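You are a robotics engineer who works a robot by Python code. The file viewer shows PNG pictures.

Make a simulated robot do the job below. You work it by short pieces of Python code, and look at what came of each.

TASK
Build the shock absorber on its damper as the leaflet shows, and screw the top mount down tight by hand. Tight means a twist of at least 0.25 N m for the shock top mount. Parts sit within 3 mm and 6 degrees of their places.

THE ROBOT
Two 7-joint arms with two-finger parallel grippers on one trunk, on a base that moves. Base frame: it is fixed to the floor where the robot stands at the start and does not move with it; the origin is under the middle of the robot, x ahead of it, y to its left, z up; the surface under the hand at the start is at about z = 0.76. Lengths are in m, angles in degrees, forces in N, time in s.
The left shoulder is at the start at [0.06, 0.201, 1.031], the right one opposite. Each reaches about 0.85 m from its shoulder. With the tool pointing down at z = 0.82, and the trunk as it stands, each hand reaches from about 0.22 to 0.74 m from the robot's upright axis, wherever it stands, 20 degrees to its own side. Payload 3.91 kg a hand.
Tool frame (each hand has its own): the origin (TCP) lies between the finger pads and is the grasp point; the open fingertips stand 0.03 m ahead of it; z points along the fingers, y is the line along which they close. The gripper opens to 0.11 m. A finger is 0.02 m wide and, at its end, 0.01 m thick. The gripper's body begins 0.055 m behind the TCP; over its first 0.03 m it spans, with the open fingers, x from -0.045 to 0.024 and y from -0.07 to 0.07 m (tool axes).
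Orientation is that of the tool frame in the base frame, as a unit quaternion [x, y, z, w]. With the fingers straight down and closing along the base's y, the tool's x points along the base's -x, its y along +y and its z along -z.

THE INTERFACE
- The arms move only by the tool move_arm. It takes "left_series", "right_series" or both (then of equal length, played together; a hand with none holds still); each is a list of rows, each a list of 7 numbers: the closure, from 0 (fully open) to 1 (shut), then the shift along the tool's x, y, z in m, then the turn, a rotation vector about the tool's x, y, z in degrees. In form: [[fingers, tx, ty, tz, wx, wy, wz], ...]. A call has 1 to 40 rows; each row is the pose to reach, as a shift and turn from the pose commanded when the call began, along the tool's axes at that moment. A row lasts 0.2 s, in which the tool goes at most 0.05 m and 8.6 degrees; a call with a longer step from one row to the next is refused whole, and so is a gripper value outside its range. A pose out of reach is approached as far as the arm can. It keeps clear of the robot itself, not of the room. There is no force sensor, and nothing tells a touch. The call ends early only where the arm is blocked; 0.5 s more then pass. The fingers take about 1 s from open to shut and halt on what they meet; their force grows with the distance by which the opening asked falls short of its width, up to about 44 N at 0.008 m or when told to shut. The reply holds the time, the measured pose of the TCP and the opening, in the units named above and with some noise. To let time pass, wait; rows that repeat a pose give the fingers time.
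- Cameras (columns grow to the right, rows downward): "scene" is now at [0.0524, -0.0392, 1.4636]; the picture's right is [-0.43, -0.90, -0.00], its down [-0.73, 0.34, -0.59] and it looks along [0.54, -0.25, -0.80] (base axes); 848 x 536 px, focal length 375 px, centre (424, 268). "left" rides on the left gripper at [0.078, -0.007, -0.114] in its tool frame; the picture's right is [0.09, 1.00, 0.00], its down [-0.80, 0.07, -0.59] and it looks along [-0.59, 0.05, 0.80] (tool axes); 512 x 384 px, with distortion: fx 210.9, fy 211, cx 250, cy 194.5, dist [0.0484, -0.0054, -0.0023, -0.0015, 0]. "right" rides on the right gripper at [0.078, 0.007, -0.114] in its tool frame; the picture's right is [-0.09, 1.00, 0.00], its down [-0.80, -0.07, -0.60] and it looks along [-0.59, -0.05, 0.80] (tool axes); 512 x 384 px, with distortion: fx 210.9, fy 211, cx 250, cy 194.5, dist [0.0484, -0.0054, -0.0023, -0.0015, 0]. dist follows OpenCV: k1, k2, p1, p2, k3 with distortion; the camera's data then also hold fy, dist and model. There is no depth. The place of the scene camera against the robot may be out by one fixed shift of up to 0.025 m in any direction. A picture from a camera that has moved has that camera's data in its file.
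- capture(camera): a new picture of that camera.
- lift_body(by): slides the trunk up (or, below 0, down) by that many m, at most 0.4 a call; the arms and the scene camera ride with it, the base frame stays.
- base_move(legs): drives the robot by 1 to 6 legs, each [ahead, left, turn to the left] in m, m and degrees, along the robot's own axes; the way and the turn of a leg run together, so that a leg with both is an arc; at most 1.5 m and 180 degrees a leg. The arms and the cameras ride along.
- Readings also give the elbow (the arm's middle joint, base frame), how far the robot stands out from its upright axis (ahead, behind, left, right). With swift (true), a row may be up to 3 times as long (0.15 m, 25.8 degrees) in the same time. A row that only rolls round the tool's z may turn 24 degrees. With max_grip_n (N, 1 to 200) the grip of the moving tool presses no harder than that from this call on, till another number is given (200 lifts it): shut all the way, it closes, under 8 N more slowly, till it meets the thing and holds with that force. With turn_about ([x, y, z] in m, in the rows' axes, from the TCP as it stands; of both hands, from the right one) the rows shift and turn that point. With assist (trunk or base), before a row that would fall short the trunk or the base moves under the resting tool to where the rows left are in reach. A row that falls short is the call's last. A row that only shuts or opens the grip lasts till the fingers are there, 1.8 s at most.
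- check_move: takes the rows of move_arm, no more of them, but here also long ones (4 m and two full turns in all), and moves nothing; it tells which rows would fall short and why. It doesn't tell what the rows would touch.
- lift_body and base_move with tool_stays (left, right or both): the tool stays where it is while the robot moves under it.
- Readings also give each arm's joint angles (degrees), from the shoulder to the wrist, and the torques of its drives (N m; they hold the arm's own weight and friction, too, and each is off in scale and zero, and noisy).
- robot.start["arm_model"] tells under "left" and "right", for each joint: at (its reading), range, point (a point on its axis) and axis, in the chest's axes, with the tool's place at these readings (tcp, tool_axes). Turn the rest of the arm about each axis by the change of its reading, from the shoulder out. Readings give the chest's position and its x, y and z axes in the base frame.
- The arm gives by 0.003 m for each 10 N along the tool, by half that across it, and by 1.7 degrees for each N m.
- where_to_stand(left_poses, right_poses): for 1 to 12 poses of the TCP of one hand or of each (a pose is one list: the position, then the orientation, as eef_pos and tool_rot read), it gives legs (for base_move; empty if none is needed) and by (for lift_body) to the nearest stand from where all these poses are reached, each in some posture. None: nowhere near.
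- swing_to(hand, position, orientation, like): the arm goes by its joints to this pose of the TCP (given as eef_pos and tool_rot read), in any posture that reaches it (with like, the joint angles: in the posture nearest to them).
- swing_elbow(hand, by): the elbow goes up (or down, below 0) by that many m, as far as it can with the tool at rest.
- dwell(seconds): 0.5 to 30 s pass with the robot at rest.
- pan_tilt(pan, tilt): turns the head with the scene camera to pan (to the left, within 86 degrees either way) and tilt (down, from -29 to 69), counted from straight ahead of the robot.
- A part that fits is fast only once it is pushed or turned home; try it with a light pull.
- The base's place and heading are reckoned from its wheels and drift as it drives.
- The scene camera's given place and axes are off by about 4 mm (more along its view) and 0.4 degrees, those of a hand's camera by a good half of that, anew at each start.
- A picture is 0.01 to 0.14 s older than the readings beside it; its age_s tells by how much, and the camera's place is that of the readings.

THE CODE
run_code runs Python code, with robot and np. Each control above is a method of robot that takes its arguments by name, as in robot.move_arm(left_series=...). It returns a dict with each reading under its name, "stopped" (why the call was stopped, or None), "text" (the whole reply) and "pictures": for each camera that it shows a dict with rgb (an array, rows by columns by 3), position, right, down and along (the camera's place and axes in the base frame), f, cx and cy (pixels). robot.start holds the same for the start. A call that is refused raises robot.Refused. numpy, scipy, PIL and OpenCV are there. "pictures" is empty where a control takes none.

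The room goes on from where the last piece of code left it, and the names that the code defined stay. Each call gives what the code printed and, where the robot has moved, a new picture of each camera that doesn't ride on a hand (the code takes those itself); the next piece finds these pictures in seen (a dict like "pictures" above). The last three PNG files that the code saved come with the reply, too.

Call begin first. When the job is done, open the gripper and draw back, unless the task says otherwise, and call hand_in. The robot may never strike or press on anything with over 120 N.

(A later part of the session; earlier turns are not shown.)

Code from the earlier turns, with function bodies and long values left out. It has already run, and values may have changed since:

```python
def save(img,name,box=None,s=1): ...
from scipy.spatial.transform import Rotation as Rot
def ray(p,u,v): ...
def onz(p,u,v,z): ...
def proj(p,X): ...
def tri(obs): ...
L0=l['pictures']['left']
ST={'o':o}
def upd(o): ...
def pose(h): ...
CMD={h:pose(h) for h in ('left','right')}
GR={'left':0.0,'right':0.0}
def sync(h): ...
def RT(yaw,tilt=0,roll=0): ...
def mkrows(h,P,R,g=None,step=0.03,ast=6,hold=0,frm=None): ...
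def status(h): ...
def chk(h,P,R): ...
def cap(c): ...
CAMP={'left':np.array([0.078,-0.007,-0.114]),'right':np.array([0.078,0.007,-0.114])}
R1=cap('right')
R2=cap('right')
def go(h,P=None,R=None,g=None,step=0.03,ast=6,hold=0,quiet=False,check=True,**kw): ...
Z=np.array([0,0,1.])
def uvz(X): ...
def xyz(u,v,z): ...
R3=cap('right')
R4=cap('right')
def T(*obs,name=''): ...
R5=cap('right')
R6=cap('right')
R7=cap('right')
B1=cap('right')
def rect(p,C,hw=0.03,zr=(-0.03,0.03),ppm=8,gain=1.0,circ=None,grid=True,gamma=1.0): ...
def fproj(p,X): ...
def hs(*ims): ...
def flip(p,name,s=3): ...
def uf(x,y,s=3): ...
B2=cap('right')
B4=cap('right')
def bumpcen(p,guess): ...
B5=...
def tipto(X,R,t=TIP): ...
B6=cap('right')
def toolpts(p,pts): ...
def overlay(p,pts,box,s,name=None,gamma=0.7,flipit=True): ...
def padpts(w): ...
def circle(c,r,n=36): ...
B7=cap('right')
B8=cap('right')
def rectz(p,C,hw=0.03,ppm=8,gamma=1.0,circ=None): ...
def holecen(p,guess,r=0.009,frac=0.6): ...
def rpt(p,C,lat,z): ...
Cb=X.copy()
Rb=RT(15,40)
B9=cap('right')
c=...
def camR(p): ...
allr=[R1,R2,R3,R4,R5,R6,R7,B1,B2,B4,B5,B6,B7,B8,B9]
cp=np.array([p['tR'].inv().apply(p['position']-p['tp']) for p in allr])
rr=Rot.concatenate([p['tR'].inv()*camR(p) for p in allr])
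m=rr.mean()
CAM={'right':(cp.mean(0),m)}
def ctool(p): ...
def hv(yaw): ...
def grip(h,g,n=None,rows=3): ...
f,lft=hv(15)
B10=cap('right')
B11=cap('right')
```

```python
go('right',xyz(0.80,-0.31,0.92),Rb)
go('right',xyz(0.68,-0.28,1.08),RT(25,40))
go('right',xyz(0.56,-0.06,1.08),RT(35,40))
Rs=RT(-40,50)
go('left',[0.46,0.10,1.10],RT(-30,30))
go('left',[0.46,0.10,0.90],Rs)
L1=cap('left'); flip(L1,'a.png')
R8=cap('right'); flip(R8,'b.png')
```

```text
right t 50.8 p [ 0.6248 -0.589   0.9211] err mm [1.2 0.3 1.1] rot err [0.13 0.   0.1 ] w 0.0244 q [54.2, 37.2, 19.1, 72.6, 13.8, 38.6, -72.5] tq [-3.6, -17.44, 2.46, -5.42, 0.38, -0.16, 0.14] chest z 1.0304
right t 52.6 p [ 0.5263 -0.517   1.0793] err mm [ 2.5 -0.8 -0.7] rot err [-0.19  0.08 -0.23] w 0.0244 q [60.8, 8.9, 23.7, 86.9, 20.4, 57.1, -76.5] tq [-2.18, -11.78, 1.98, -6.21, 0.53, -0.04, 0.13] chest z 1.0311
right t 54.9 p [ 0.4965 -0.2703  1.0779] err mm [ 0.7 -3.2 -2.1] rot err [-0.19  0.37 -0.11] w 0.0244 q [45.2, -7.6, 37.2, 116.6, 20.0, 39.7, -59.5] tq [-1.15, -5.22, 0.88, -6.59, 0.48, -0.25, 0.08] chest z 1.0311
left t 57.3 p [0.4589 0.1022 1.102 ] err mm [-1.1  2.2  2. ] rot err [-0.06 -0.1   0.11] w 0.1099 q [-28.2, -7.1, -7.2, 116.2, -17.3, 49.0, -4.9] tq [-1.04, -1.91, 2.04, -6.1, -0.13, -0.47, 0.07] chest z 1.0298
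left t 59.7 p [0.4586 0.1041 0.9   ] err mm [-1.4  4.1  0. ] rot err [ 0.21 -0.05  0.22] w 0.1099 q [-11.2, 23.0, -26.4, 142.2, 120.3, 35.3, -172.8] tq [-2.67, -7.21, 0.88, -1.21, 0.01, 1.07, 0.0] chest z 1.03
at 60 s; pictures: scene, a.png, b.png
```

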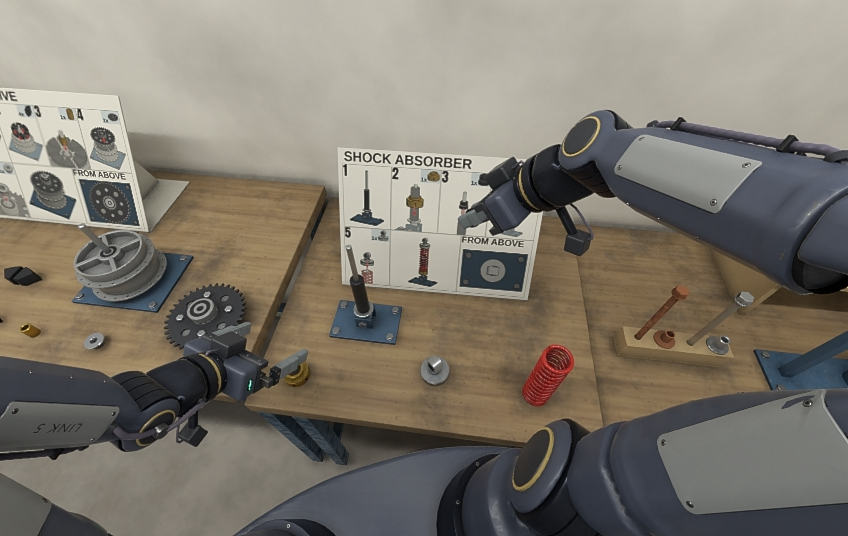

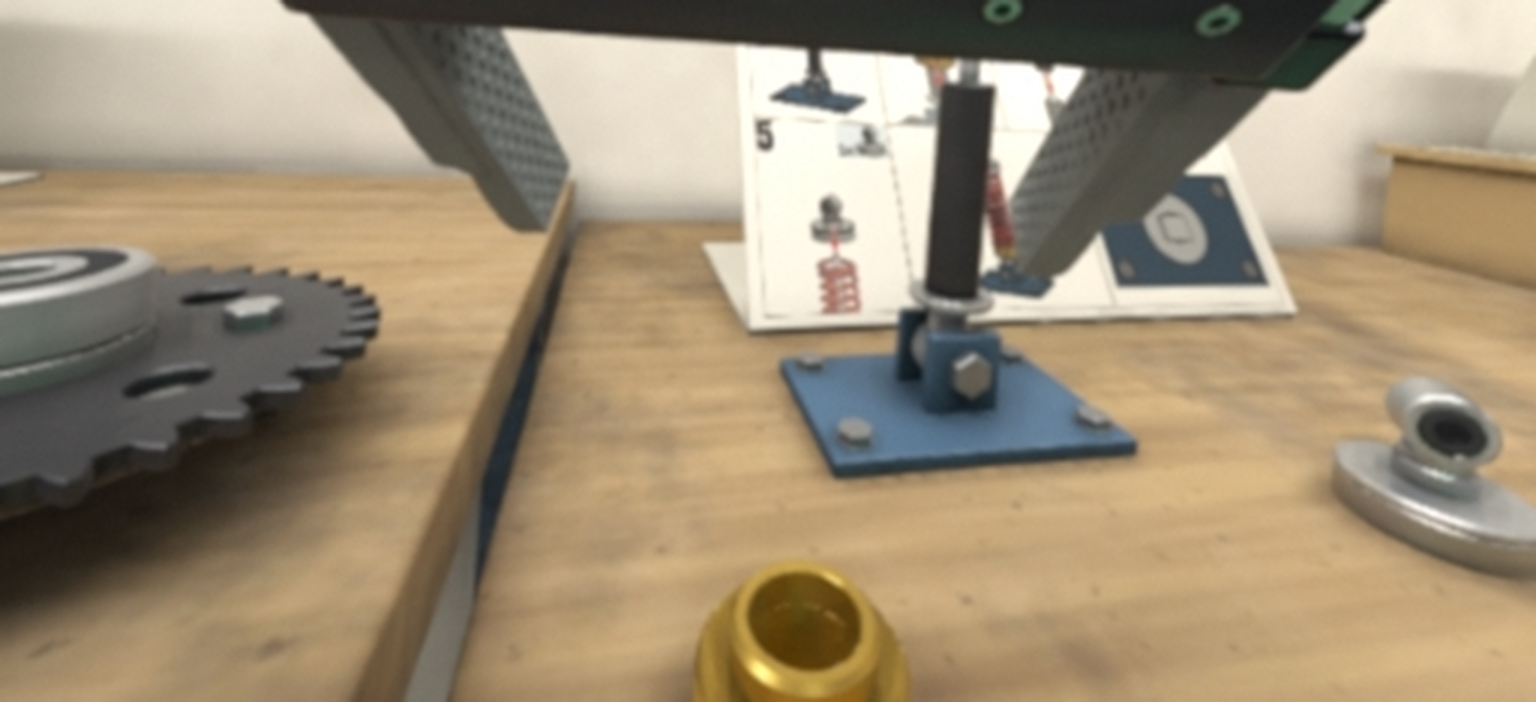

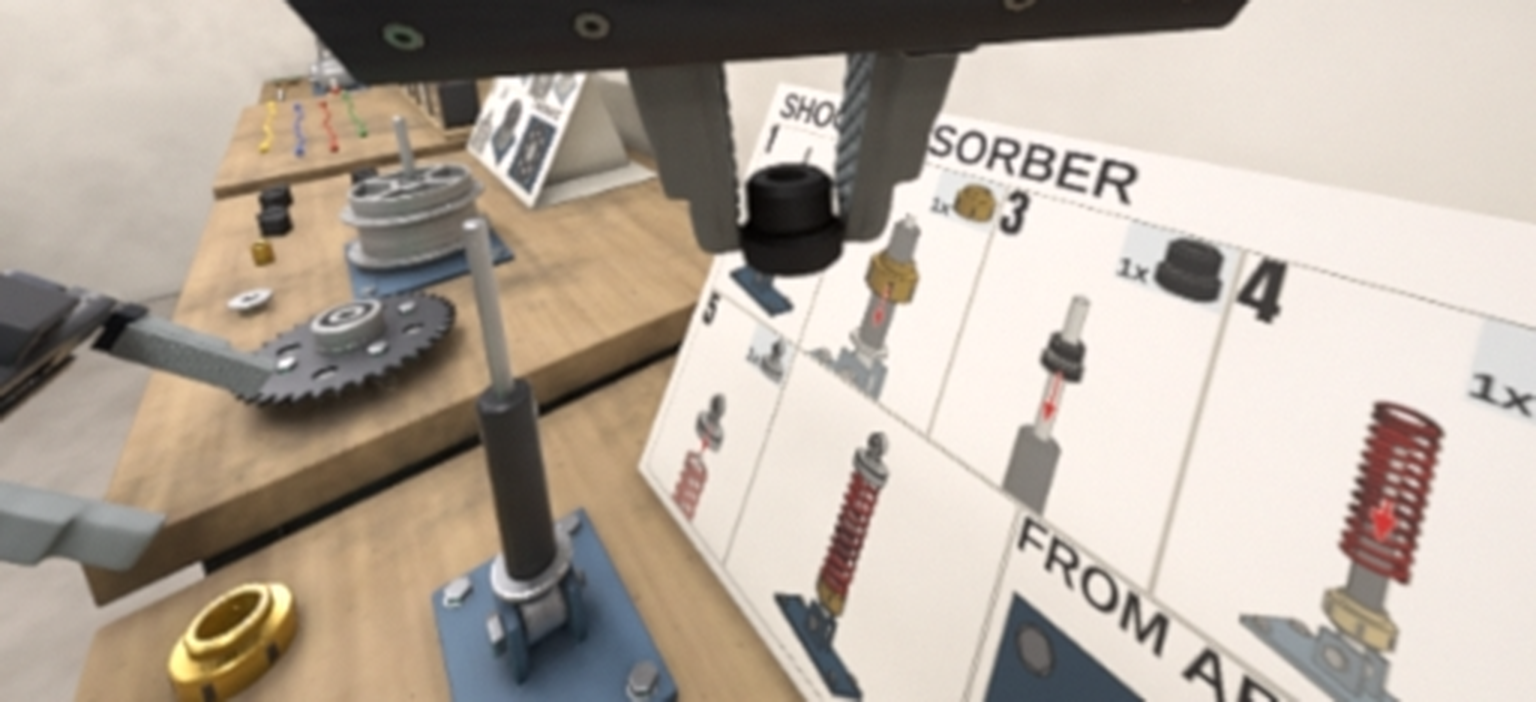

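```python
from scipy.optimize import least_squares
AM=robot.start['arm_model']
def fk(h,q,cp=None,cR=None,full=False):
    m=AM[h]; Rm=np.eye(3); t=np.zeros(3); pts=[];axs=[]
    for i in range(7):
        a=np.array(m['axis'][i]);a/=np.linalg.norm(a); p=np.array(m['point'][i])
        pts.append(Rm@p+t); axs.append(Rm@a)
        Ri=Rot.from_rotvec(a*np.radians(q[i]-m['at'][i])).as_matrix()
        t=t+Rm@(p-Ri@p); Rm=Rm@Ri
    P=Rm@np.array(m['tcp'])+t; Rt=Rm@np.array(m['tool_axes']).T
    if cp is None: cp=np.array(ST['o']['chest position']); cR=np.array(ST['o']['chest axes']).T
    P=cR@P+cp; Rt=cR@Rt
    if full: return P,Rt,np.array(pts)@cR.T+cp,np.array(axs)@cR.T
    return P,Rot.from_matrix(Rt)
for h in ('left','right'):
    P,R=fk(h,ST['o'][h+'_joint angles']); print(P-pose(h)[0],(R*pose(h)[1].inv()).as_rotvec(degrees=True))
def ik(h,P,R,q0,cp=None,cR=None,qpref=None):
    rg=np.array(AM[h]['range']); q0=np.clip(np.array(q0,float),rg[:,0]+0.1,rg[:,1]-0.1); qp=q0 if qpref is None else np.array(qpref)
    def res(q):
        p,r=fk(h,q,cp,cR); return np.r_[(p-P)*1000,(r*R.inv()).as_rotvec(degrees=True)*3,(q-qp)*0.01*np.array([1,1,2,1,.3,.3,.3])]
    s=least_squares(res,q0,bounds=(rg[:,0],rg[:,1])); return s.x,np.linalg.norm(s.fun[:6])
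D=np.array([0.548,-0.057,0]); SE=np.array([0.466,0.095,0])
for (bu,bv,hd,dz) in [(0.0,0.05,-22,-0.15),(-0.03,0.05,-22,-0.25),(0.0,0.0,0,-0.15)]:
    cp=xyz(bu,bv,1.03+dz); cR=Rot.from_euler('z',hd,degrees=True).as_matrix(); print('stand',bu,bv,hd,dz)
    for h,X,yaw,tl,zs in [('left',SE,-22,50,[0.763,1.03]),('left',D,-35,50,[1.03,0.92,0.815]),('left',D,-50,50,[1.03,0.92,0.815]),('right',D,45,40,[1.03,0.92])]:
        q=[-20,20,0,90,0,40,0] if h=='left' else [20,20,0,90,0,40,0]
        for z in zs:
            R=RT(yaw,tl); q,e=ik(h,tipto(X+z*Z,R),R,q,cp,cR,qpref=[-20,20,-10,90,0,40,0] if h=='left' else [20,20,10,90,0,40,0]); print('  ',h,yaw,z,np.round(q),round(e,1))
```

```text
[-0.001   0.0007 -0.001 ] [-0.1486 -0.0961 -0.0521]
[-0.0009  0.0032  0.0003] [-0.0916 -0.1232  0.0198]
stand 0.0 0.05 -22 -0.15
   left -22 0.763 [ -11.    9.  -10.  150. -156.   33.  146.] 0.0
   left -22 1.03 [  46.  -38.   41.  115. -164.  -42.  164.] 0.0
   left -35 1.03 [-35.   7.  -7.  96. -37.  40.  27.] 0.0
   left -35 0.92 [-30.  11.  -8. 112. -56.  22.  47.] 0.0
   left -35 0.815 [ -22.   22.   -6.  121. -122.   16.  112.] 0.0
   left -50 1.03 [-29.   6.  -8.  94. -11.  38.  -9.] 0.0
   left -50 0.92 [-23.  10.  -9. 110.  -6.  18. -16.] 0.0
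   left -50 0.815 [-14.  20.  -6. 119. -46.  -3.  20.] 0.0
   right 45 1.03 [-25.  34.  16.  61.  -4.  64. -32.] 0.0
   right 45 0.92 [-20.  35.  16.  79.  -3.  45. -37.] 0.0
stand -0.03 0.05 -22 -0.25
   left -22 0.763 [-21.  -7.  -9. 137. -88.  23.  80.] 0.0
   left -22 1.03 [-38. -12.  -3.  92. -43.  68.  30.] 0.0
   left -35 1.03 [-36.  13.  -7.  71. -28.  57.  15.] 0.0
   left -35 0.92 [-32.  11.  -8.  92. -35.  38.  24.] 0.0
   left -35 0.815 [-28.  15.  -9. 107. -52.  20.  42.] 0.0
   left -50 1.03 [-31.  13.  -8.  69.  -9.  57. -11.] 0.0
   left -50 0.92 [-26.  11.  -9.  90.  -7.  36. -13.] 0.0
   left -50 0.815 [-21.  15.  -9. 105.  -0.  18. -23.] 0.0
   right 45 1.03 [-33.  51.  12.  13.  -5.  94. -32.] 0.0
   right 45 0.92 [-24.  39.  15.  55.  -4.  65. -35.] 0.0
stand 0.0 0.0 0 -0.15
   left -22 0.763 [-21.  23. -10. 134.   8. -22. -25.] 0.0
   left -22 1.03 [-36.  -3.  -6. 105. -30.  40.  17.] 0.0
   left -35 1.03 [-41.  23.  -7.  82. -16.  37.   3.] 0.0
   left -35 0.92 [-38.  26.  -7.  97. -22.  18.   8.] 0.0
   left -35 0.815 [-39.  36. -14. 106.   2.  -1. -14.] 0.0
   left -50 1.03 [-35.  23.  -7.  78.   7.  42. -30.] 0.0
   left -50 0.92 [-31.  27.  -7.  94.  18.  24. -44.] 0.0
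   left -50 0.815 [-25.  36.  -4. 102.  56.  11. -86.] 0.0
   right 45 1.03 [-11.  19.  15.  75.  -8.  58. -23.] 0.0
   right 45 0.92 [ -5.  21.  15.  92.  -7.  39. -28.] 0.0
at 60 s; pictures: none, as the robot has not moved
```

```python
go('left',[0.46,0.10,0.97],RT(-25,35))
o=upd(robot.swing_to(hand='left',position=[0.48,0.12,1.12],orientation=list(RT(-10,30).as_quat()),like=[-28,-7,-7,110,-17,49,0])); sync('left'); status('left')
o=upd(robot.base_move(legs=[[-0.07,0.08,0],[0,0,-22.5]])); sync('left');sync('right'); print(o['robot x, y, heading'],o['stopped'])
print(uvz(CMD['left'][0]),uvz(CMD['right'][0]))
o=upd(robot.lift_body(by=-0.2,tool_stays='both')); sync('left');sync('right'); status('left');status('right'); print(o['stopped'])
upd(robot.pan_tilt(pan=5,tilt=40))
```

```text
left t 61.3 p [0.4601 0.1021 0.9697] err mm [ 0.1  2.1 -0.3] rot err [-0.26  0.01  0.09] w 0.1099 q [7.9, 4.1, 18.6, 135.8, 135.6, -13.4, -159.3] tq [-0.98, -6.33, 1.41, -3.94, -0.07, 0.78, -0.01] chest z 1.0293
left t 65.4 p [0.4801 0.1206 1.1196] err mm [0. 0. 0.] rot err [0. 0. 0.] w 0.1099 q [-5.6, -5.0, 16.7, 111.7, -27.0, 52.8, 19.5] tq [-1.0, -4.9, 1.7, -5.66, -0.18, -0.63, -0.01] chest z 1.0301
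[-0.0035, 0.0347, -22.4] None
[0.3977 0.1957 1.1198] [ 0.412  -0.193   1.0779]
left t 71.5 p [0.4424 0.0312 1.1201] err mm [0. 0. 0.] rot err [0. 0. 0.] w 0.1099 q [-15.3, 1.5, 20.9, 70.7, -27.9, 90.2, 15.9] tq [-1.01, -5.52, 1.58, -4.99, -0.18, -0.65, 0.0] chest z 0.8307
right t 71.5 p [ 0.309  -0.3323  1.0786] err mm [0. 0. 0.] rot err [0. 0. 0.] w 0.0244 q [48.7, -11.7, 46.6, 82.4, 13.7, 73.5, -40.9] tq [-0.96, -4.6, 0.58, -6.33, 0.44, -0.6, 0.03] chest z 0.8307
None
at 73 s; pictures: scene
```

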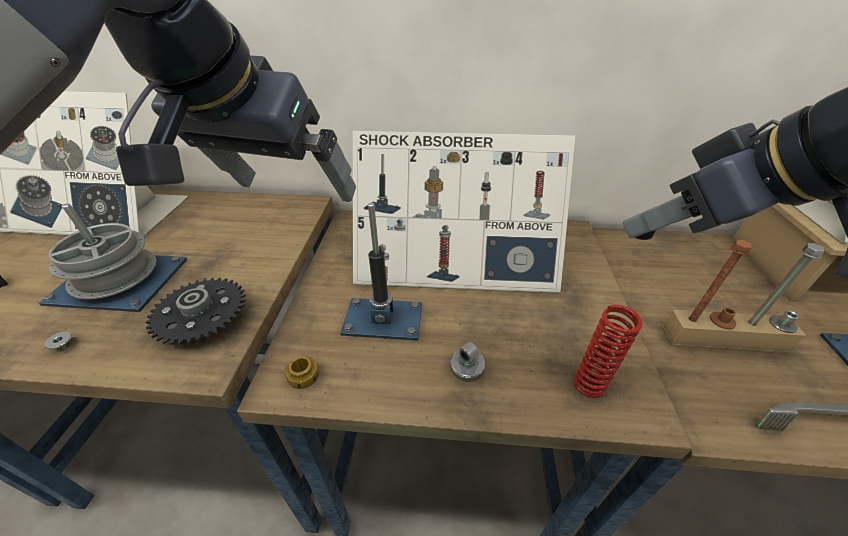

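```python
S2=cap('scene')
save(S2['rgb'],'c.png',(600,80,848,260),5)
def view(h,X,yaw,tilt,back,z,side=0,**kw):
    R=RT(yaw,tilt); f,l=hv(yaw); P=np.array([X[0],X[1],z])-back*f+side*l
    go(h,tipto(P,R),R,hold=2,**kw); return cap(h)
go('left',xyz(0.38,0.27,1.08),RT(-35,45))
DR=[view('right',D,45,40,0.07,1.04),view('right',D,45,45,0.06,0.97),view('right',D,45,45,0.06,0.90)]
DL=[view('left',D,-40,45,0.07,1.03),view('left',D,-40,45,0.07,0.96),view('left',D,-40,45,0.07,0.88)]
save(hs(*[rect(p,D+0.9*Z,hw=0.025,zr=(-0.11,0.115),ppm=5) for p in DR+DL]),'a.png')
```

```text
left t 73.8 p [0.4527 0.1073 1.0802] err mm [-1.1  0.9  0.2] rot err [-0.23 -0.09 -0.12] w 0.1099 q [-7.3, -18.0, 8.3, 94.1, -15.7, 63.1, -2.6] tq [-0.03, -1.38, 1.85, -6.23, -0.11, -0.73, 0.05] chest z 0.8316
right t 76.9 p [ 0.4889 -0.1156  1.0658] err mm [-1.4 -0.9 -3.6] rot err [-0.12 -0.18 -0.14] w 0.0244 q [-4.4, 37.2, 59.4, 56.6, -32.8, 77.7, -18.7] tq [-3.89, -13.05, 3.51, -4.33, 0.26, -0.65, 0.06] chest z 0.8297
right t 78.0 p [ 0.4944 -0.1069  0.9972] err mm [-1.2  2.5 -1.1] rot err [-0.21 -0.12 -0.18] w 0.0244 q [6.5, 37.0, 62.4, 74.7, -32.1, 59.2, -18.0] tq [-4.39, -12.8, 4.04, -5.27, 0.23, -0.67, 0.07] chest z 0.8293
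right t 79.4 p [ 0.4922 -0.1096  0.9279] err mm [-3.4 -0.2 -0.4] rot err [-0.3  -0.16 -0.22] w 0.0244 q [11.3, 38.3, 60.3, 85.7, -33.2, 48.2, -18.6] tq [-4.33, -12.0, 4.34, -4.89, 0.16, -0.74, 0.11] chest z 0.8293
left t 80.6 p [ 0.4852 -0.0028  1.0596] err mm [1.7 0.1 1.3] rot err [0.12 0.06 0.06] w 0.1099 q [-9.2, -2.8, 17.5, 90.1, -23.4, 56.8, 8.2] tq [-1.39, -5.64, 1.68, -5.99, -0.13, -0.86, -0.04] chest z 0.8293
left t 81.7 p [ 0.4835 -0.0018  0.988 ] err mm [-0.   1.1 -0.3] rot err [0.04 0.09 0.26] w 0.1099 q [-7.1, -4.2, 15.0, 104.0, -24.2, 43.3, 9.4] tq [-1.45, -5.18, 2.0, -6.44, -0.1, -0.74, -0.01] chest z 0.8293
left t 82.8 p [ 0.4841 -0.0023  0.9084] err mm [0.6 0.6 0.1] rot err [ 0.15 -0.06  0.21] w 0.1099 q [-4.6, -1.4, 13.1, 115.9, -30.6, 28.5, 14.7] tq [-1.68, -6.21, 1.98, -6.29, -0.11, -0.72, -0.02] chest z 0.8293
at 83 s; pictures: scene, c.png, a.png
```

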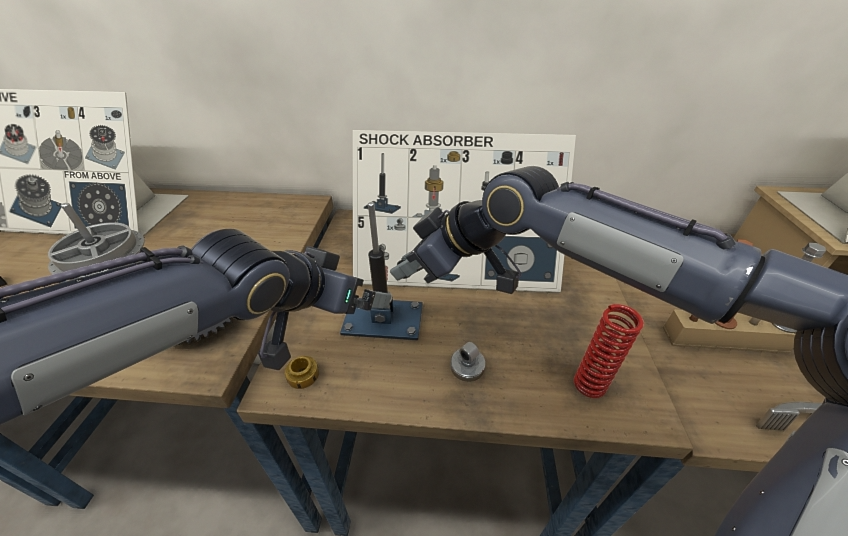

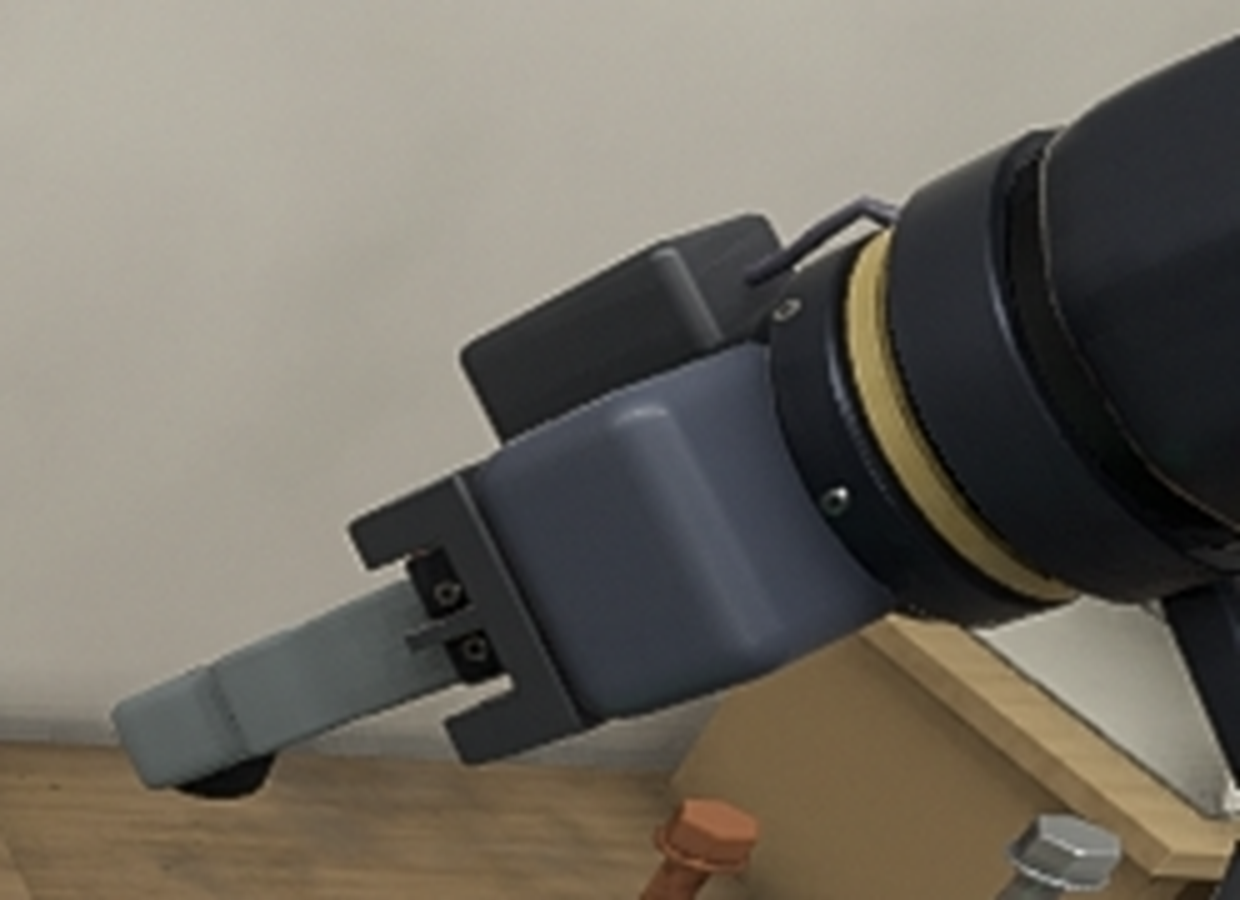

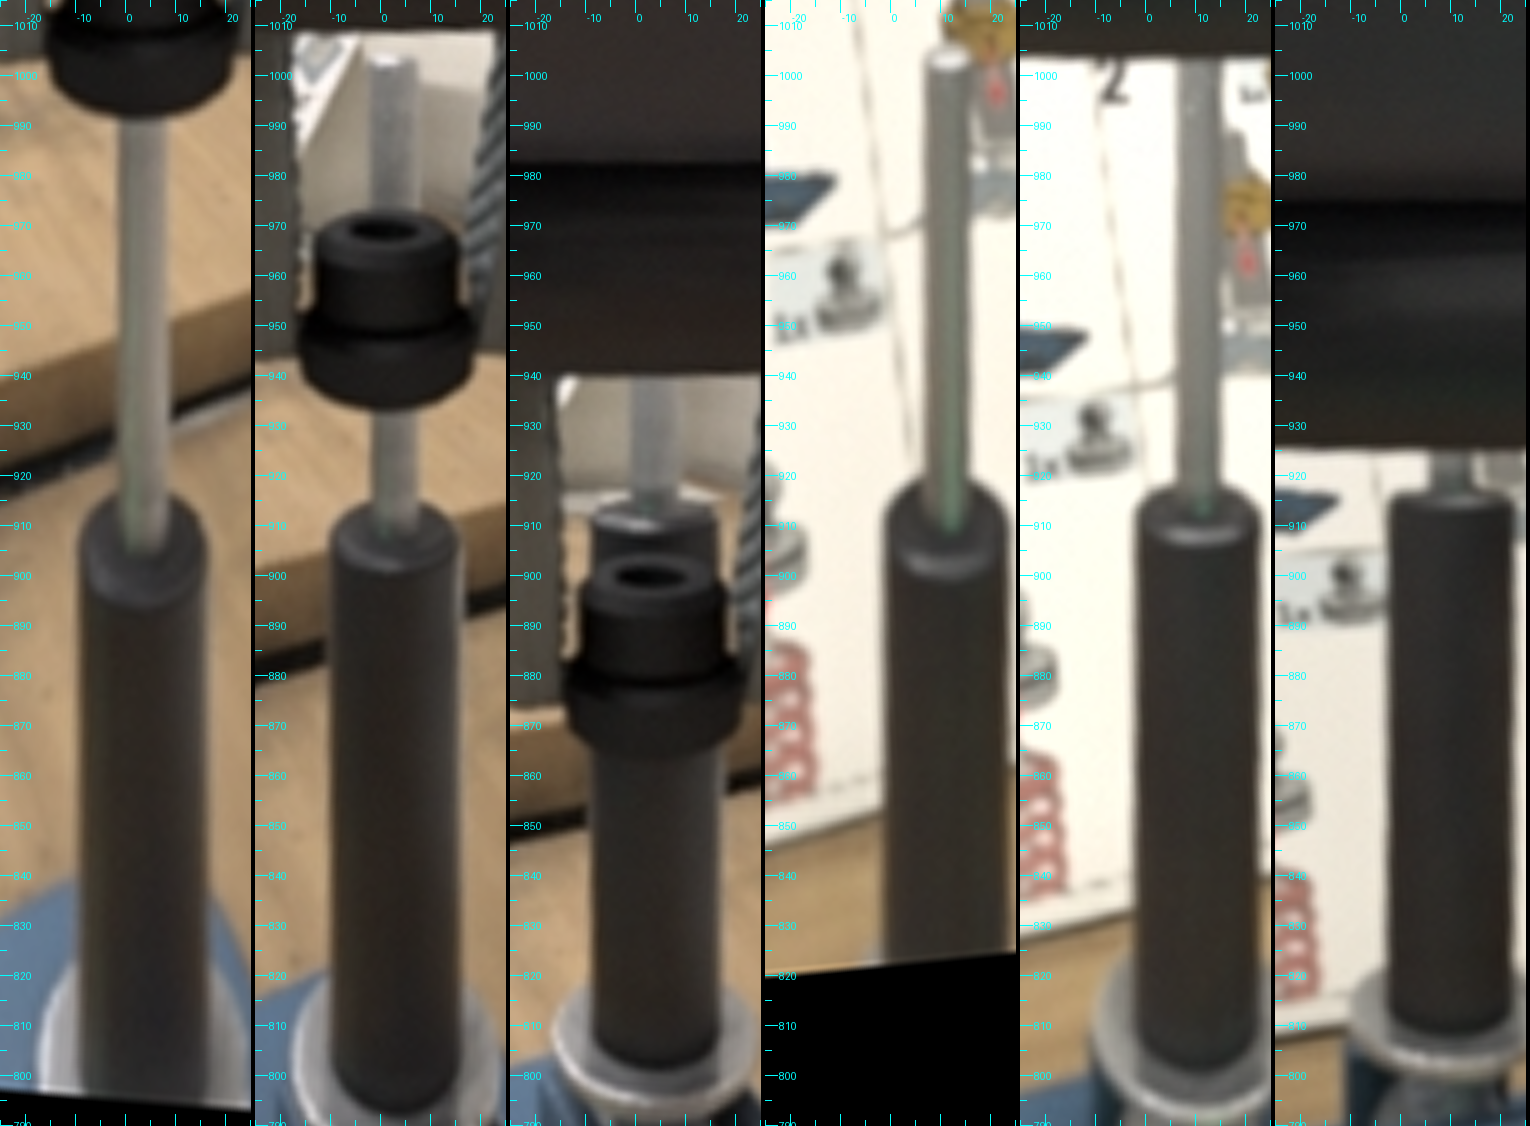

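```python
def axis(obs,C):
    """obs: (picture, lateral mm) -> xy of vertical axis"""
    A=[];b=[]
    for p,lat in obs:
        d=C-p['position']; d[2]=0; d/=np.linalg.norm(d); rt=np.array([d[1],-d[0],0]); X=C+rt*lat/1000
        d=X-p['position']; d[2]=0; d/=np.linalg.norm(d); n=np.array([d[1],-d[0]]); A.append(n); b.append(n@X[:2])
    x=np.linalg.lstsq(np.array(A),np.array(b),rcond=None)[0]; print('res',(np.array(A)@x-b)*1000); return np.r_[x,0]
D=axis(list(zip(DR+DL,[3.3,3.0,4.2,11.3,10.8,10.2])),D); print(D)
save(hs(*[rect(p,D+0.9*Z,hw=0.025,zr=(-0.11,0.115),ppm=5) for p in DR+DL]),'a.png')
view('right',D,45,45,0.10,0.95)
SE=np.array([0.460,0.088,0])
SL=[view('left',SE,-40,35,0.02,0.85),view('left',SE,-5,30,0.02,0.84),view('left',SE,-55,30,0.02,0.85)]
save(hs(*[rect(p,SE+0.78*Z,hw=0.035,zr=(-0.045,0.04),ppm=7) for p in SL]),'b.png')
```

```text
res [ 0.1687  0.5386 -0.7068 -0.5328 -0.0321  0.5628]
[ 0.5425 -0.0665  0.    ]
right t 84.5 p [ 0.4599 -0.1484  0.9746] err mm [-1.9 -1.2 -3.7] rot err [-0.3  -0.16 -0.22] w 0.0244 q [20.3, 32.7, 68.7, 84.8, -28.2, 55.8, -22.3] tq [-3.91, -10.95, 3.9, -4.8, 0.18, -0.8, 0.16] chest z 0.8308
left t 86.3 p [0.4395 0.107  0.8778] err mm [ 1.7  0.3 -2.5] rot err [-0.    0.06  0.  ] w 0.1099 q [-3.1, -15.7, -0.6, 124.2, -13.2, 39.1, -13.3] tq [-0.21, -2.93, 1.96, -6.0, -0.04, -0.55, 0.04] chest z 0.8308
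left t 88.0 p [0.4357 0.0908 0.8705] err mm [ 1.9  0.5 -0.5] rot err [0.   0.06 0.13] w 0.1099 q [10.0, -8.4, 28.8, 123.1, -41.1, 50.9, 54.3] tq [-0.99, -4.85, 1.17, -5.55, -0.39, -0.42, 0.0] chest z 0.8308
left t 90.3 p [0.4447 0.109  0.8816] err mm [-0.2 -0.6  0.6] rot err [ 0.06  0.17 -0.12] w 0.1099 q [-2.0, -11.0, -3.4, 116.8, -3.4, 49.4, -37.0] tq [-0.22, -3.45, 2.05, -5.63, 0.09, -0.52, 0.06] chest z 0.8308
at 90 s; pictures: scene, a.png, b.png
```

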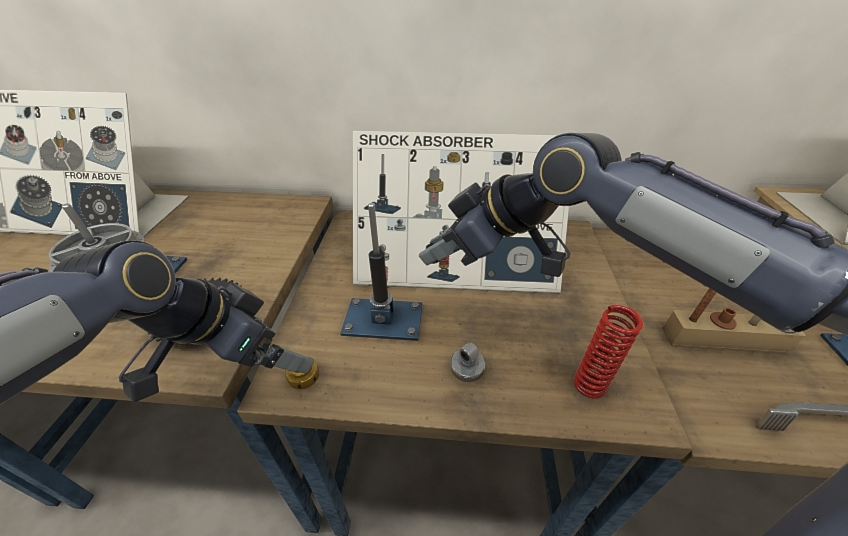

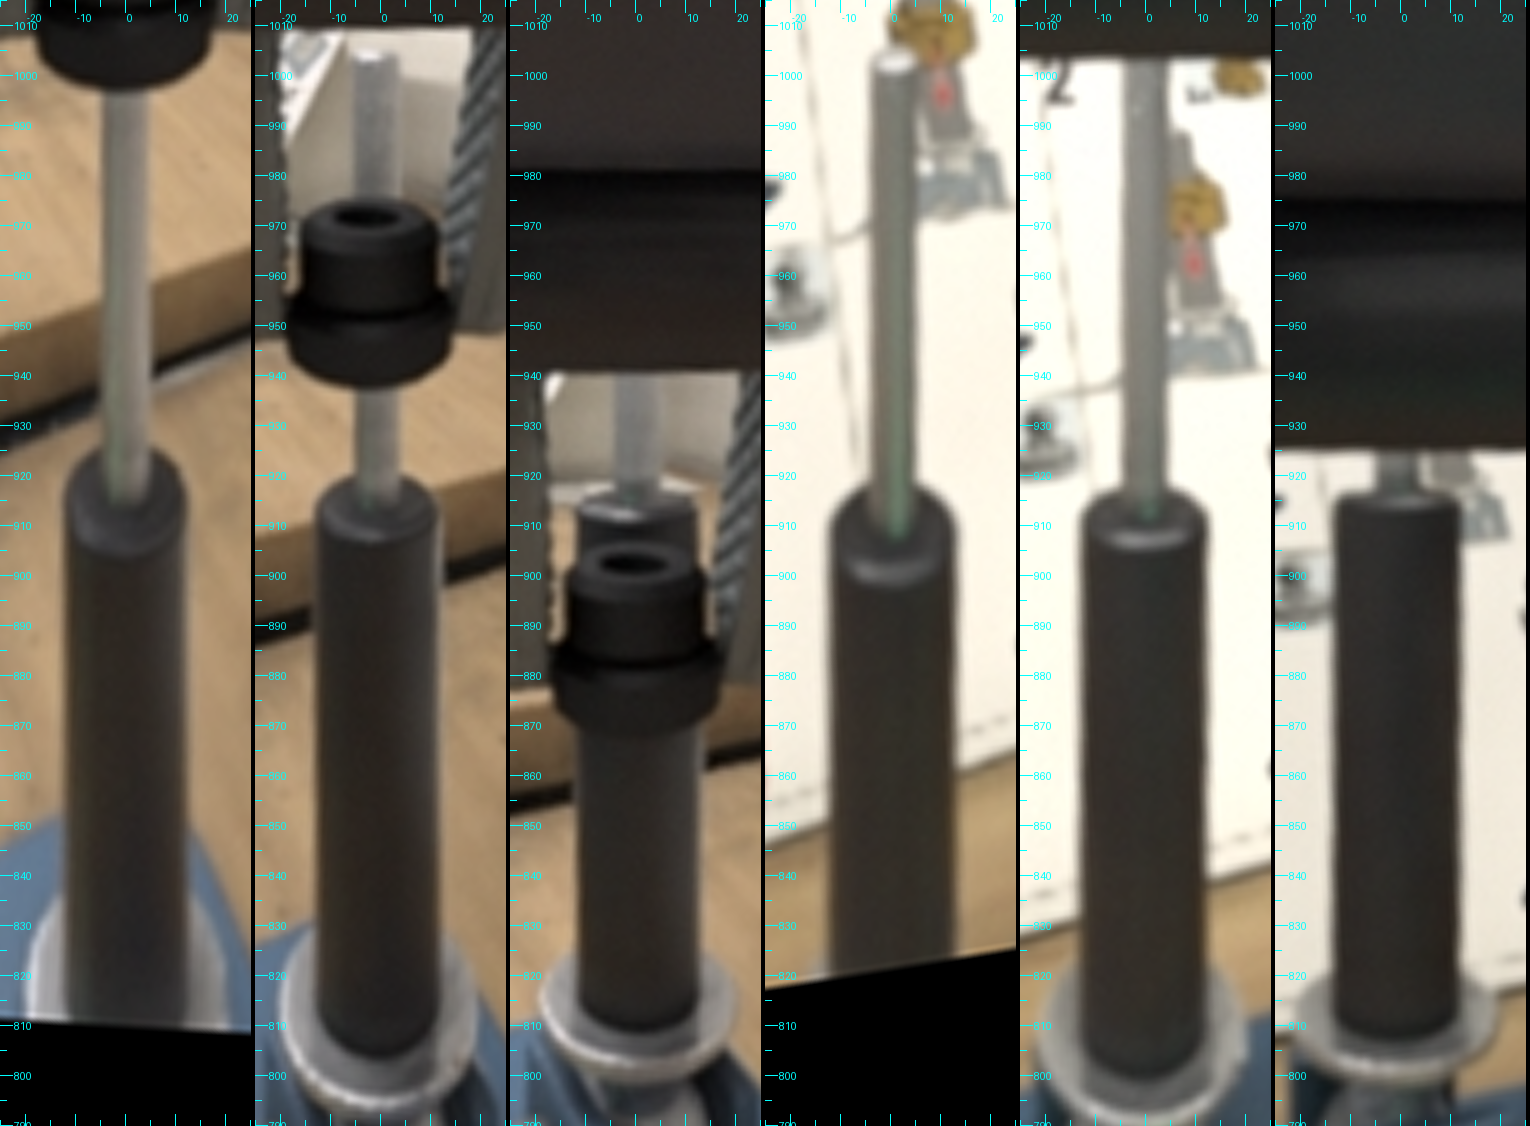

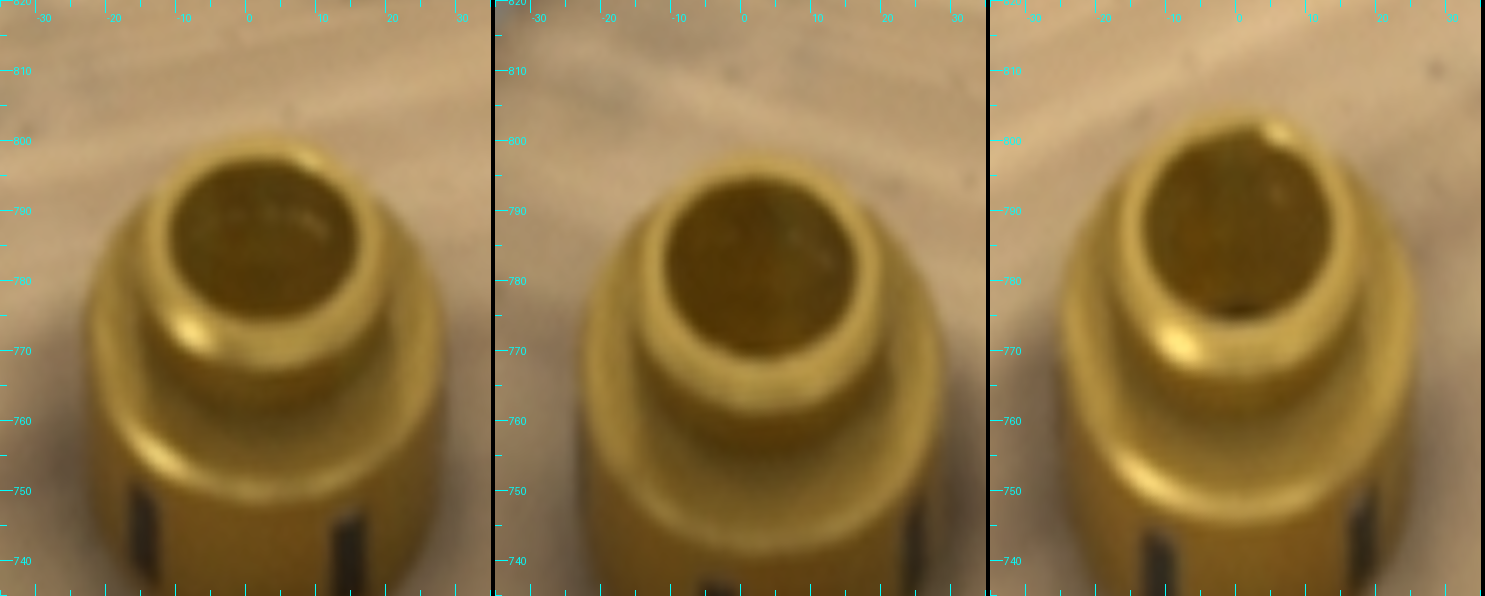

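```python
from scipy.ndimage import map_coordinates, gaussian_filter1d
def samp(p,X,chan=None):
    uv=fproj(p,X.reshape(-1,3)); g=p['rgb'].astype(float); g=g.mean(2) if chan is None else g@np.array(chan,float)
    return map_coordinates(g,[uv[:,1],uv[:,0]],order=3,mode='nearest').reshape(X.shape[:-1])
def circedges(p,c,r,sign,win=0.003,chan=None,n=48):
    a=np.linspace(0,2*np.pi,n,endpoint=False); e=np.stack([np.cos(a),np.sin(a),0*a],1); s=np.arange(-win,win+1e-9,0.0001)
    X=np.array(c)+(r+s)[None,:,None]*e[:,None,:]; g=gaussian_filter1d(samp(p,X,chan),3,axis=1,order=1)*sign
    k=g.argmax(1); ok=(k>0)&(k<len(s)-1); return fproj(p,X[np.arange(n),k][ok])
def fitcirc(ps,c,r,sign,win=0.003,chan=None,it=3,fixz=False):
    x=np.r_[c,r]
    for _ in range(it):
        E=[circedges(p,x[:3],x[3],sign,win,chan) for p in ps]
        RY=[[ray(p,*uv) for uv in e] for p,e in zip(ps,E)]
        O=np.array([o for rr in RY for o,d in rr]);Dd=np.array([d for rr in RY for o,d in rr]); z0=x[2]
        def res(y):
            Q=O+Dd*((y[2]-O[:,2])/Dd[:,2])[:,None]; return np.r_[(np.linalg.norm(Q[:,:2]-y[:2],axis=1)-y[3])*1000,(y[2]-z0)*(1e5 if fixz else 0)]
        s=least_squares(res,x,loss='soft_l1',f_scale=0.3,x_scale=0.001); x=s.x; win=max(0.0018,win*0.7)
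    print('circle',x,'rms',np.sqrt(np.mean(s.fun**2)).round(2)); return x
X,e=tri([rpt(SL[0],SE,2.2,786),rpt(SL[1],SE,2.8,781.7),rpt(SL[2],SE,0.2,788)]); print(X,e)
x=fitcirc(SL,X,0.0133,+1)
for p in SL: fitcirc([p],x[:3],x[3],+1,fixz=True)
SEc=x[:3].copy()
save(hs(*[rect(p,SEc,hw=0.035,zr=(-0.06,0.025),ppm=7,circ=[(SEc,x[3]),(np.r_[SEc[:2],0.76],0.025),(np.r_[SEc[:2],0.778],0.025)]) for p in SL]),'b.png')
```

```text
[0.4616 0.0844 0.7823] [np.float64(0.0005961745562823908), np.float64(0.0017866025151402707), np.float64(0.0014256959715750323)]
circle [0.4619 0.0836 0.7829 0.0136] rms 0.86
circle [0.4618 0.0834 0.7829 0.0136] rms 0.2
circle [0.4598 0.0853 0.7829 0.0135] rms 0.21
circle [0.4633 0.0834 0.7829 0.0138] rms 0.26
at 90 s; pictures: b.png
```

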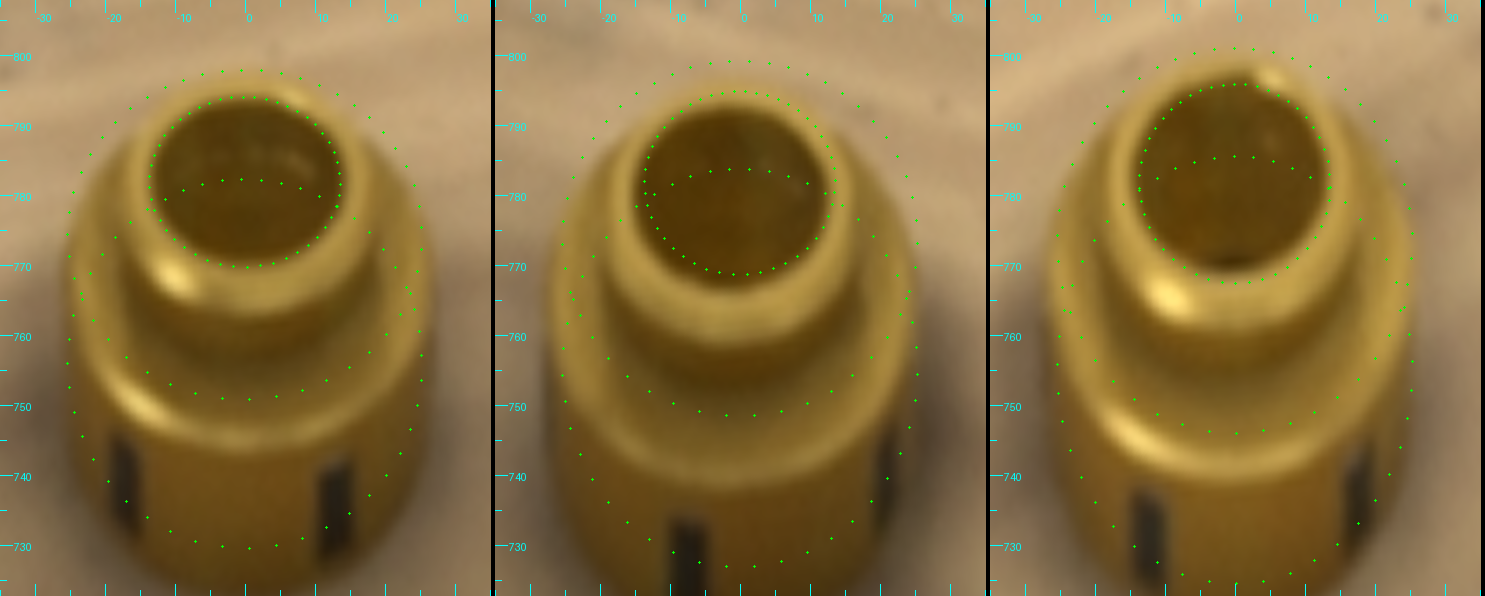

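```python
alll=[L1]+DL+SL
cp=np.array([p['tR'].inv().apply(p['position']-p['tp']) for p in alll]); rr=Rot.concatenate([p['tR'].inv()*camR(p) for p in alll]); CAM['left']=(cp.mean(0),rr.mean()); print(cp.mean(0),cp.std(0),rr.mean().as_matrix())
CAM['left']=(CAMP['left'],CAM['left'][1]); CAM['right']=(CAMP['right'],CAM['right'][1])
def toolpts(p,pts):
    P,R=ctool(p); return P+R.apply(pts)
a=overlay(SL[0],toolpts(SL[0],padpts(0.1099)),(130,130,390,220),6)
b=overlay(R3,toolpts(R3,padpts(0.1102)),(130,130,390,220),6)
save(np.vstack([a,b]),'a.png')
```

```text
[ 0.0778 -0.007  -0.1136] [0.0011 0.0006 0.001 ] [[ 0.0876 -0.801  -0.5923]
 [ 0.9962  0.0705  0.0519]
 [ 0.0002 -0.5946  0.8041]]
at 90 s; pictures: a.png
```

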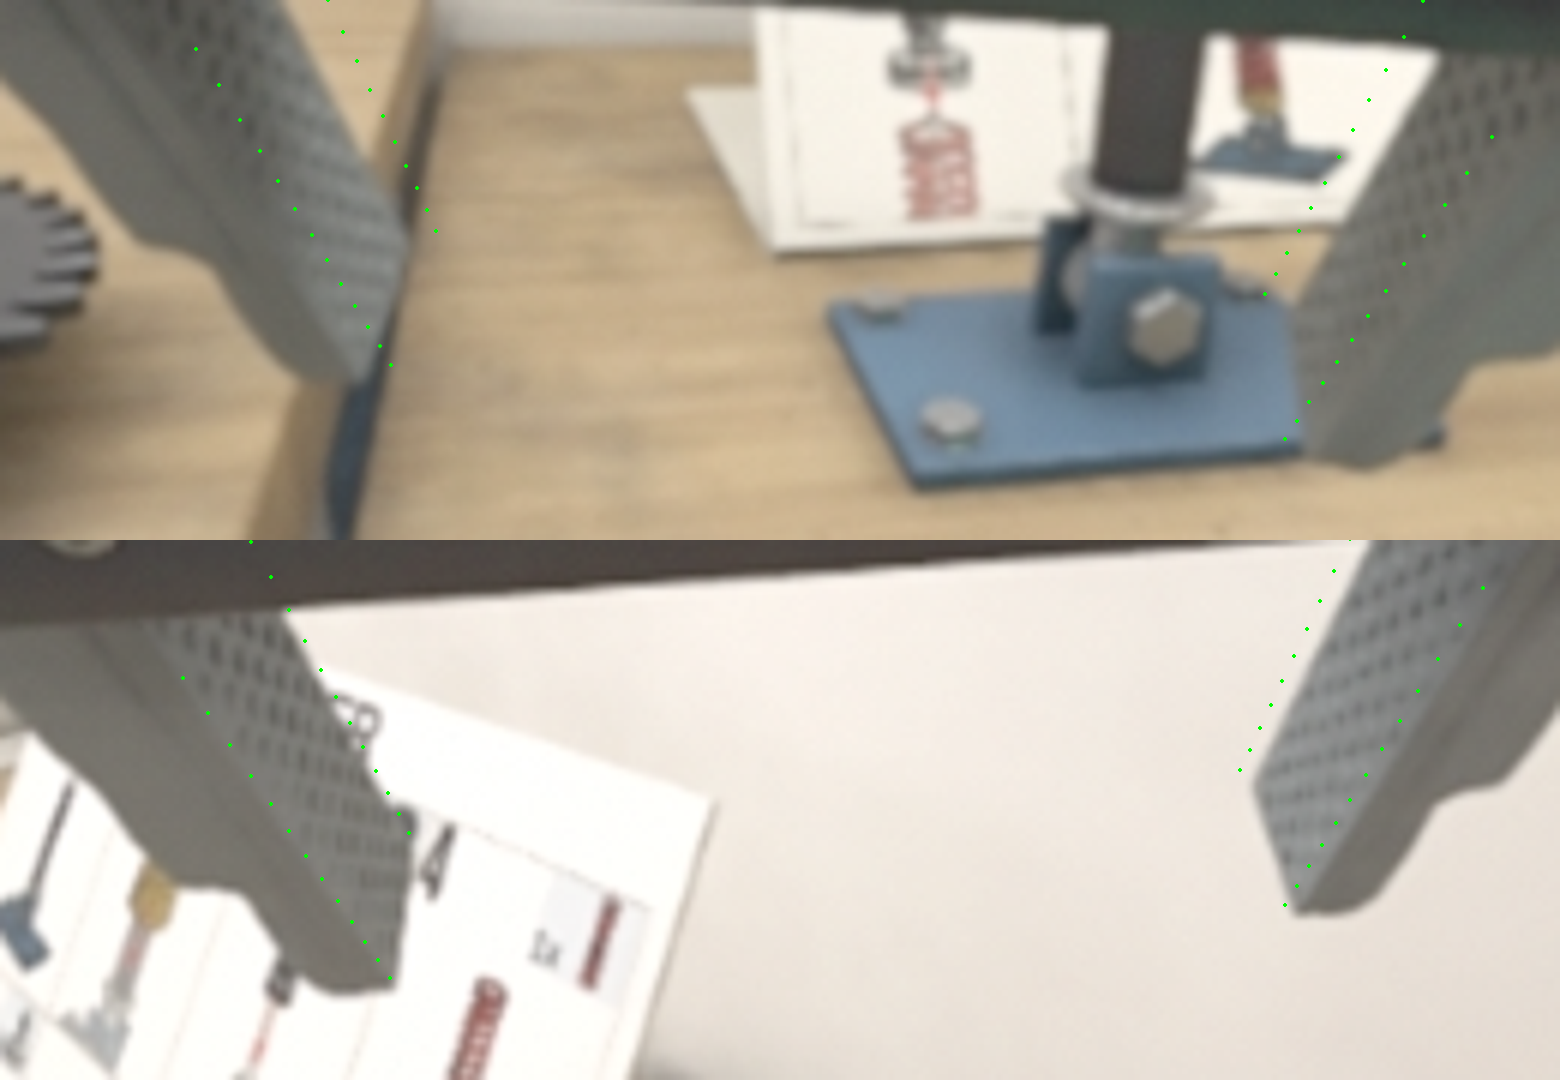

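```python
def unfl(x,y,box,s): return box[2]-(x+0.5)/s-0.5, box[3]-(y+0.5)/s-0.5
def toolcam(h,dp=np.zeros(3),dr=np.zeros(3)):
    M=(CAM[h][1]*Rot.from_rotvec(dr)).as_matrix(); return dict(position=CAMP[h]+dp,right=M[:,0],down=M[:,1],along=M[:,2],f=210.9,fy=211.,cx=250.,cy=194.5,dist=L0['dist'])
def corners(w): return np.array([[0.01,w/2,0.03],[-0.01,w/2,0.03],[0.01,-w/2,0.03],[-0.01,-w/2,0.03]])
b1=(180,80,330,220);b2=(130,130,390,220)
PADS={'right':(np.vstack([corners(0.0551),corners(0.1102)]),np.array([unfl(*q,b1,8) for q in [(352,571),(358,392),(957,521),(921,345)]]+[unfl(*q,b2,6) for q in [(394,449),(413,305),(1297,374),(1254,247)]])),
'left':(corners(0.1099),np.array([unfl(*q,b2,6) for q in [(362,382),(407,243),(1303,455),(1290,310)]]))}
DP={}
for h in PADS:
    X,uv=PADS[h]; s=least_squares(lambda d:(fproj(toolcam(h,d),X)-uv).ravel(),np.zeros(3)); DP[h]=s.x; print(h,s.x*1000,CAM[h][1].inv().apply(s.x)*1000,s.fun.round(1))
DRT={'left':np.zeros(3),'right':np.zeros(3)}
def fix(p):
    """apply the mount correction; position is the mean of both noisy readings"""
    if 'raw' not in p: p['raw']={k:p[k] for k in ('position','right','down','along')}
    h=p['hand']; raw=p['raw']; Rc=camR(raw); Rt=Rc*CAM[h][1].inv(); Pt=raw['position']-Rt.apply(CAMP[h])
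    p['P']=Pt; p['R']=Rt
    p['position']=Pt+Rt.apply(CAMP[h]+DP[h]); M=(Rc*Rot.from_rotvec(DRT[h])).as_matrix(); p['right'],p['down'],p['along']=M[:,0],M[:,1],M[:,2]
    return p
for p in DR+DL+SL: fix(p)
x=fitcirc(SL,SEc+[0,0,0.002],0.0133,+1,win=0.004)
for p in SL: fitcirc([p],x[:3],x[3],+1,fixz=True)
SEc=x[:3].copy()
save(hs(*[rect(p,SEc,hw=0.035,zr=(-0.06,0.025),ppm=7,circ=[(SEc,x[3]),(np.r_[SEc[:2],0.76],0.0245),(np.r_[SEc[:2],0.777],0.0245)]) for p in SL]),'b.png')
save(hs(*[rect(p,D+0.9*Z,hw=0.025,zr=(-0.11,0.115),ppm=5) for p in DR+DL]),'a.png')
```

```text
right [-2.1458  0.988   0.385 ] [1.1735 1.4198 1.5283] [-0.6 -0.6 -0.1  1.   0.  -0.7  0.7  0.5 -0.  -0.5 -0.1  0.  -0.3 -0.7
  0.4  1. ]
left [-5.692   0.038   6.5306] [-0.4591  0.6789  8.6242] [ 0.2 -0.1 -0.5  0.6 -0.6 -1.   1.   0.6]
circle [0.4618 0.0834 0.7883 0.0129] rms 0.94
circle [0.4617 0.0832 0.7883 0.0129] rms 0.2
circle [0.4596 0.0851 0.7883 0.0127] rms 0.19
circle [0.4632 0.083  0.7883 0.0131] rms 0.24
at 90 s; pictures: b.png, a.png
```

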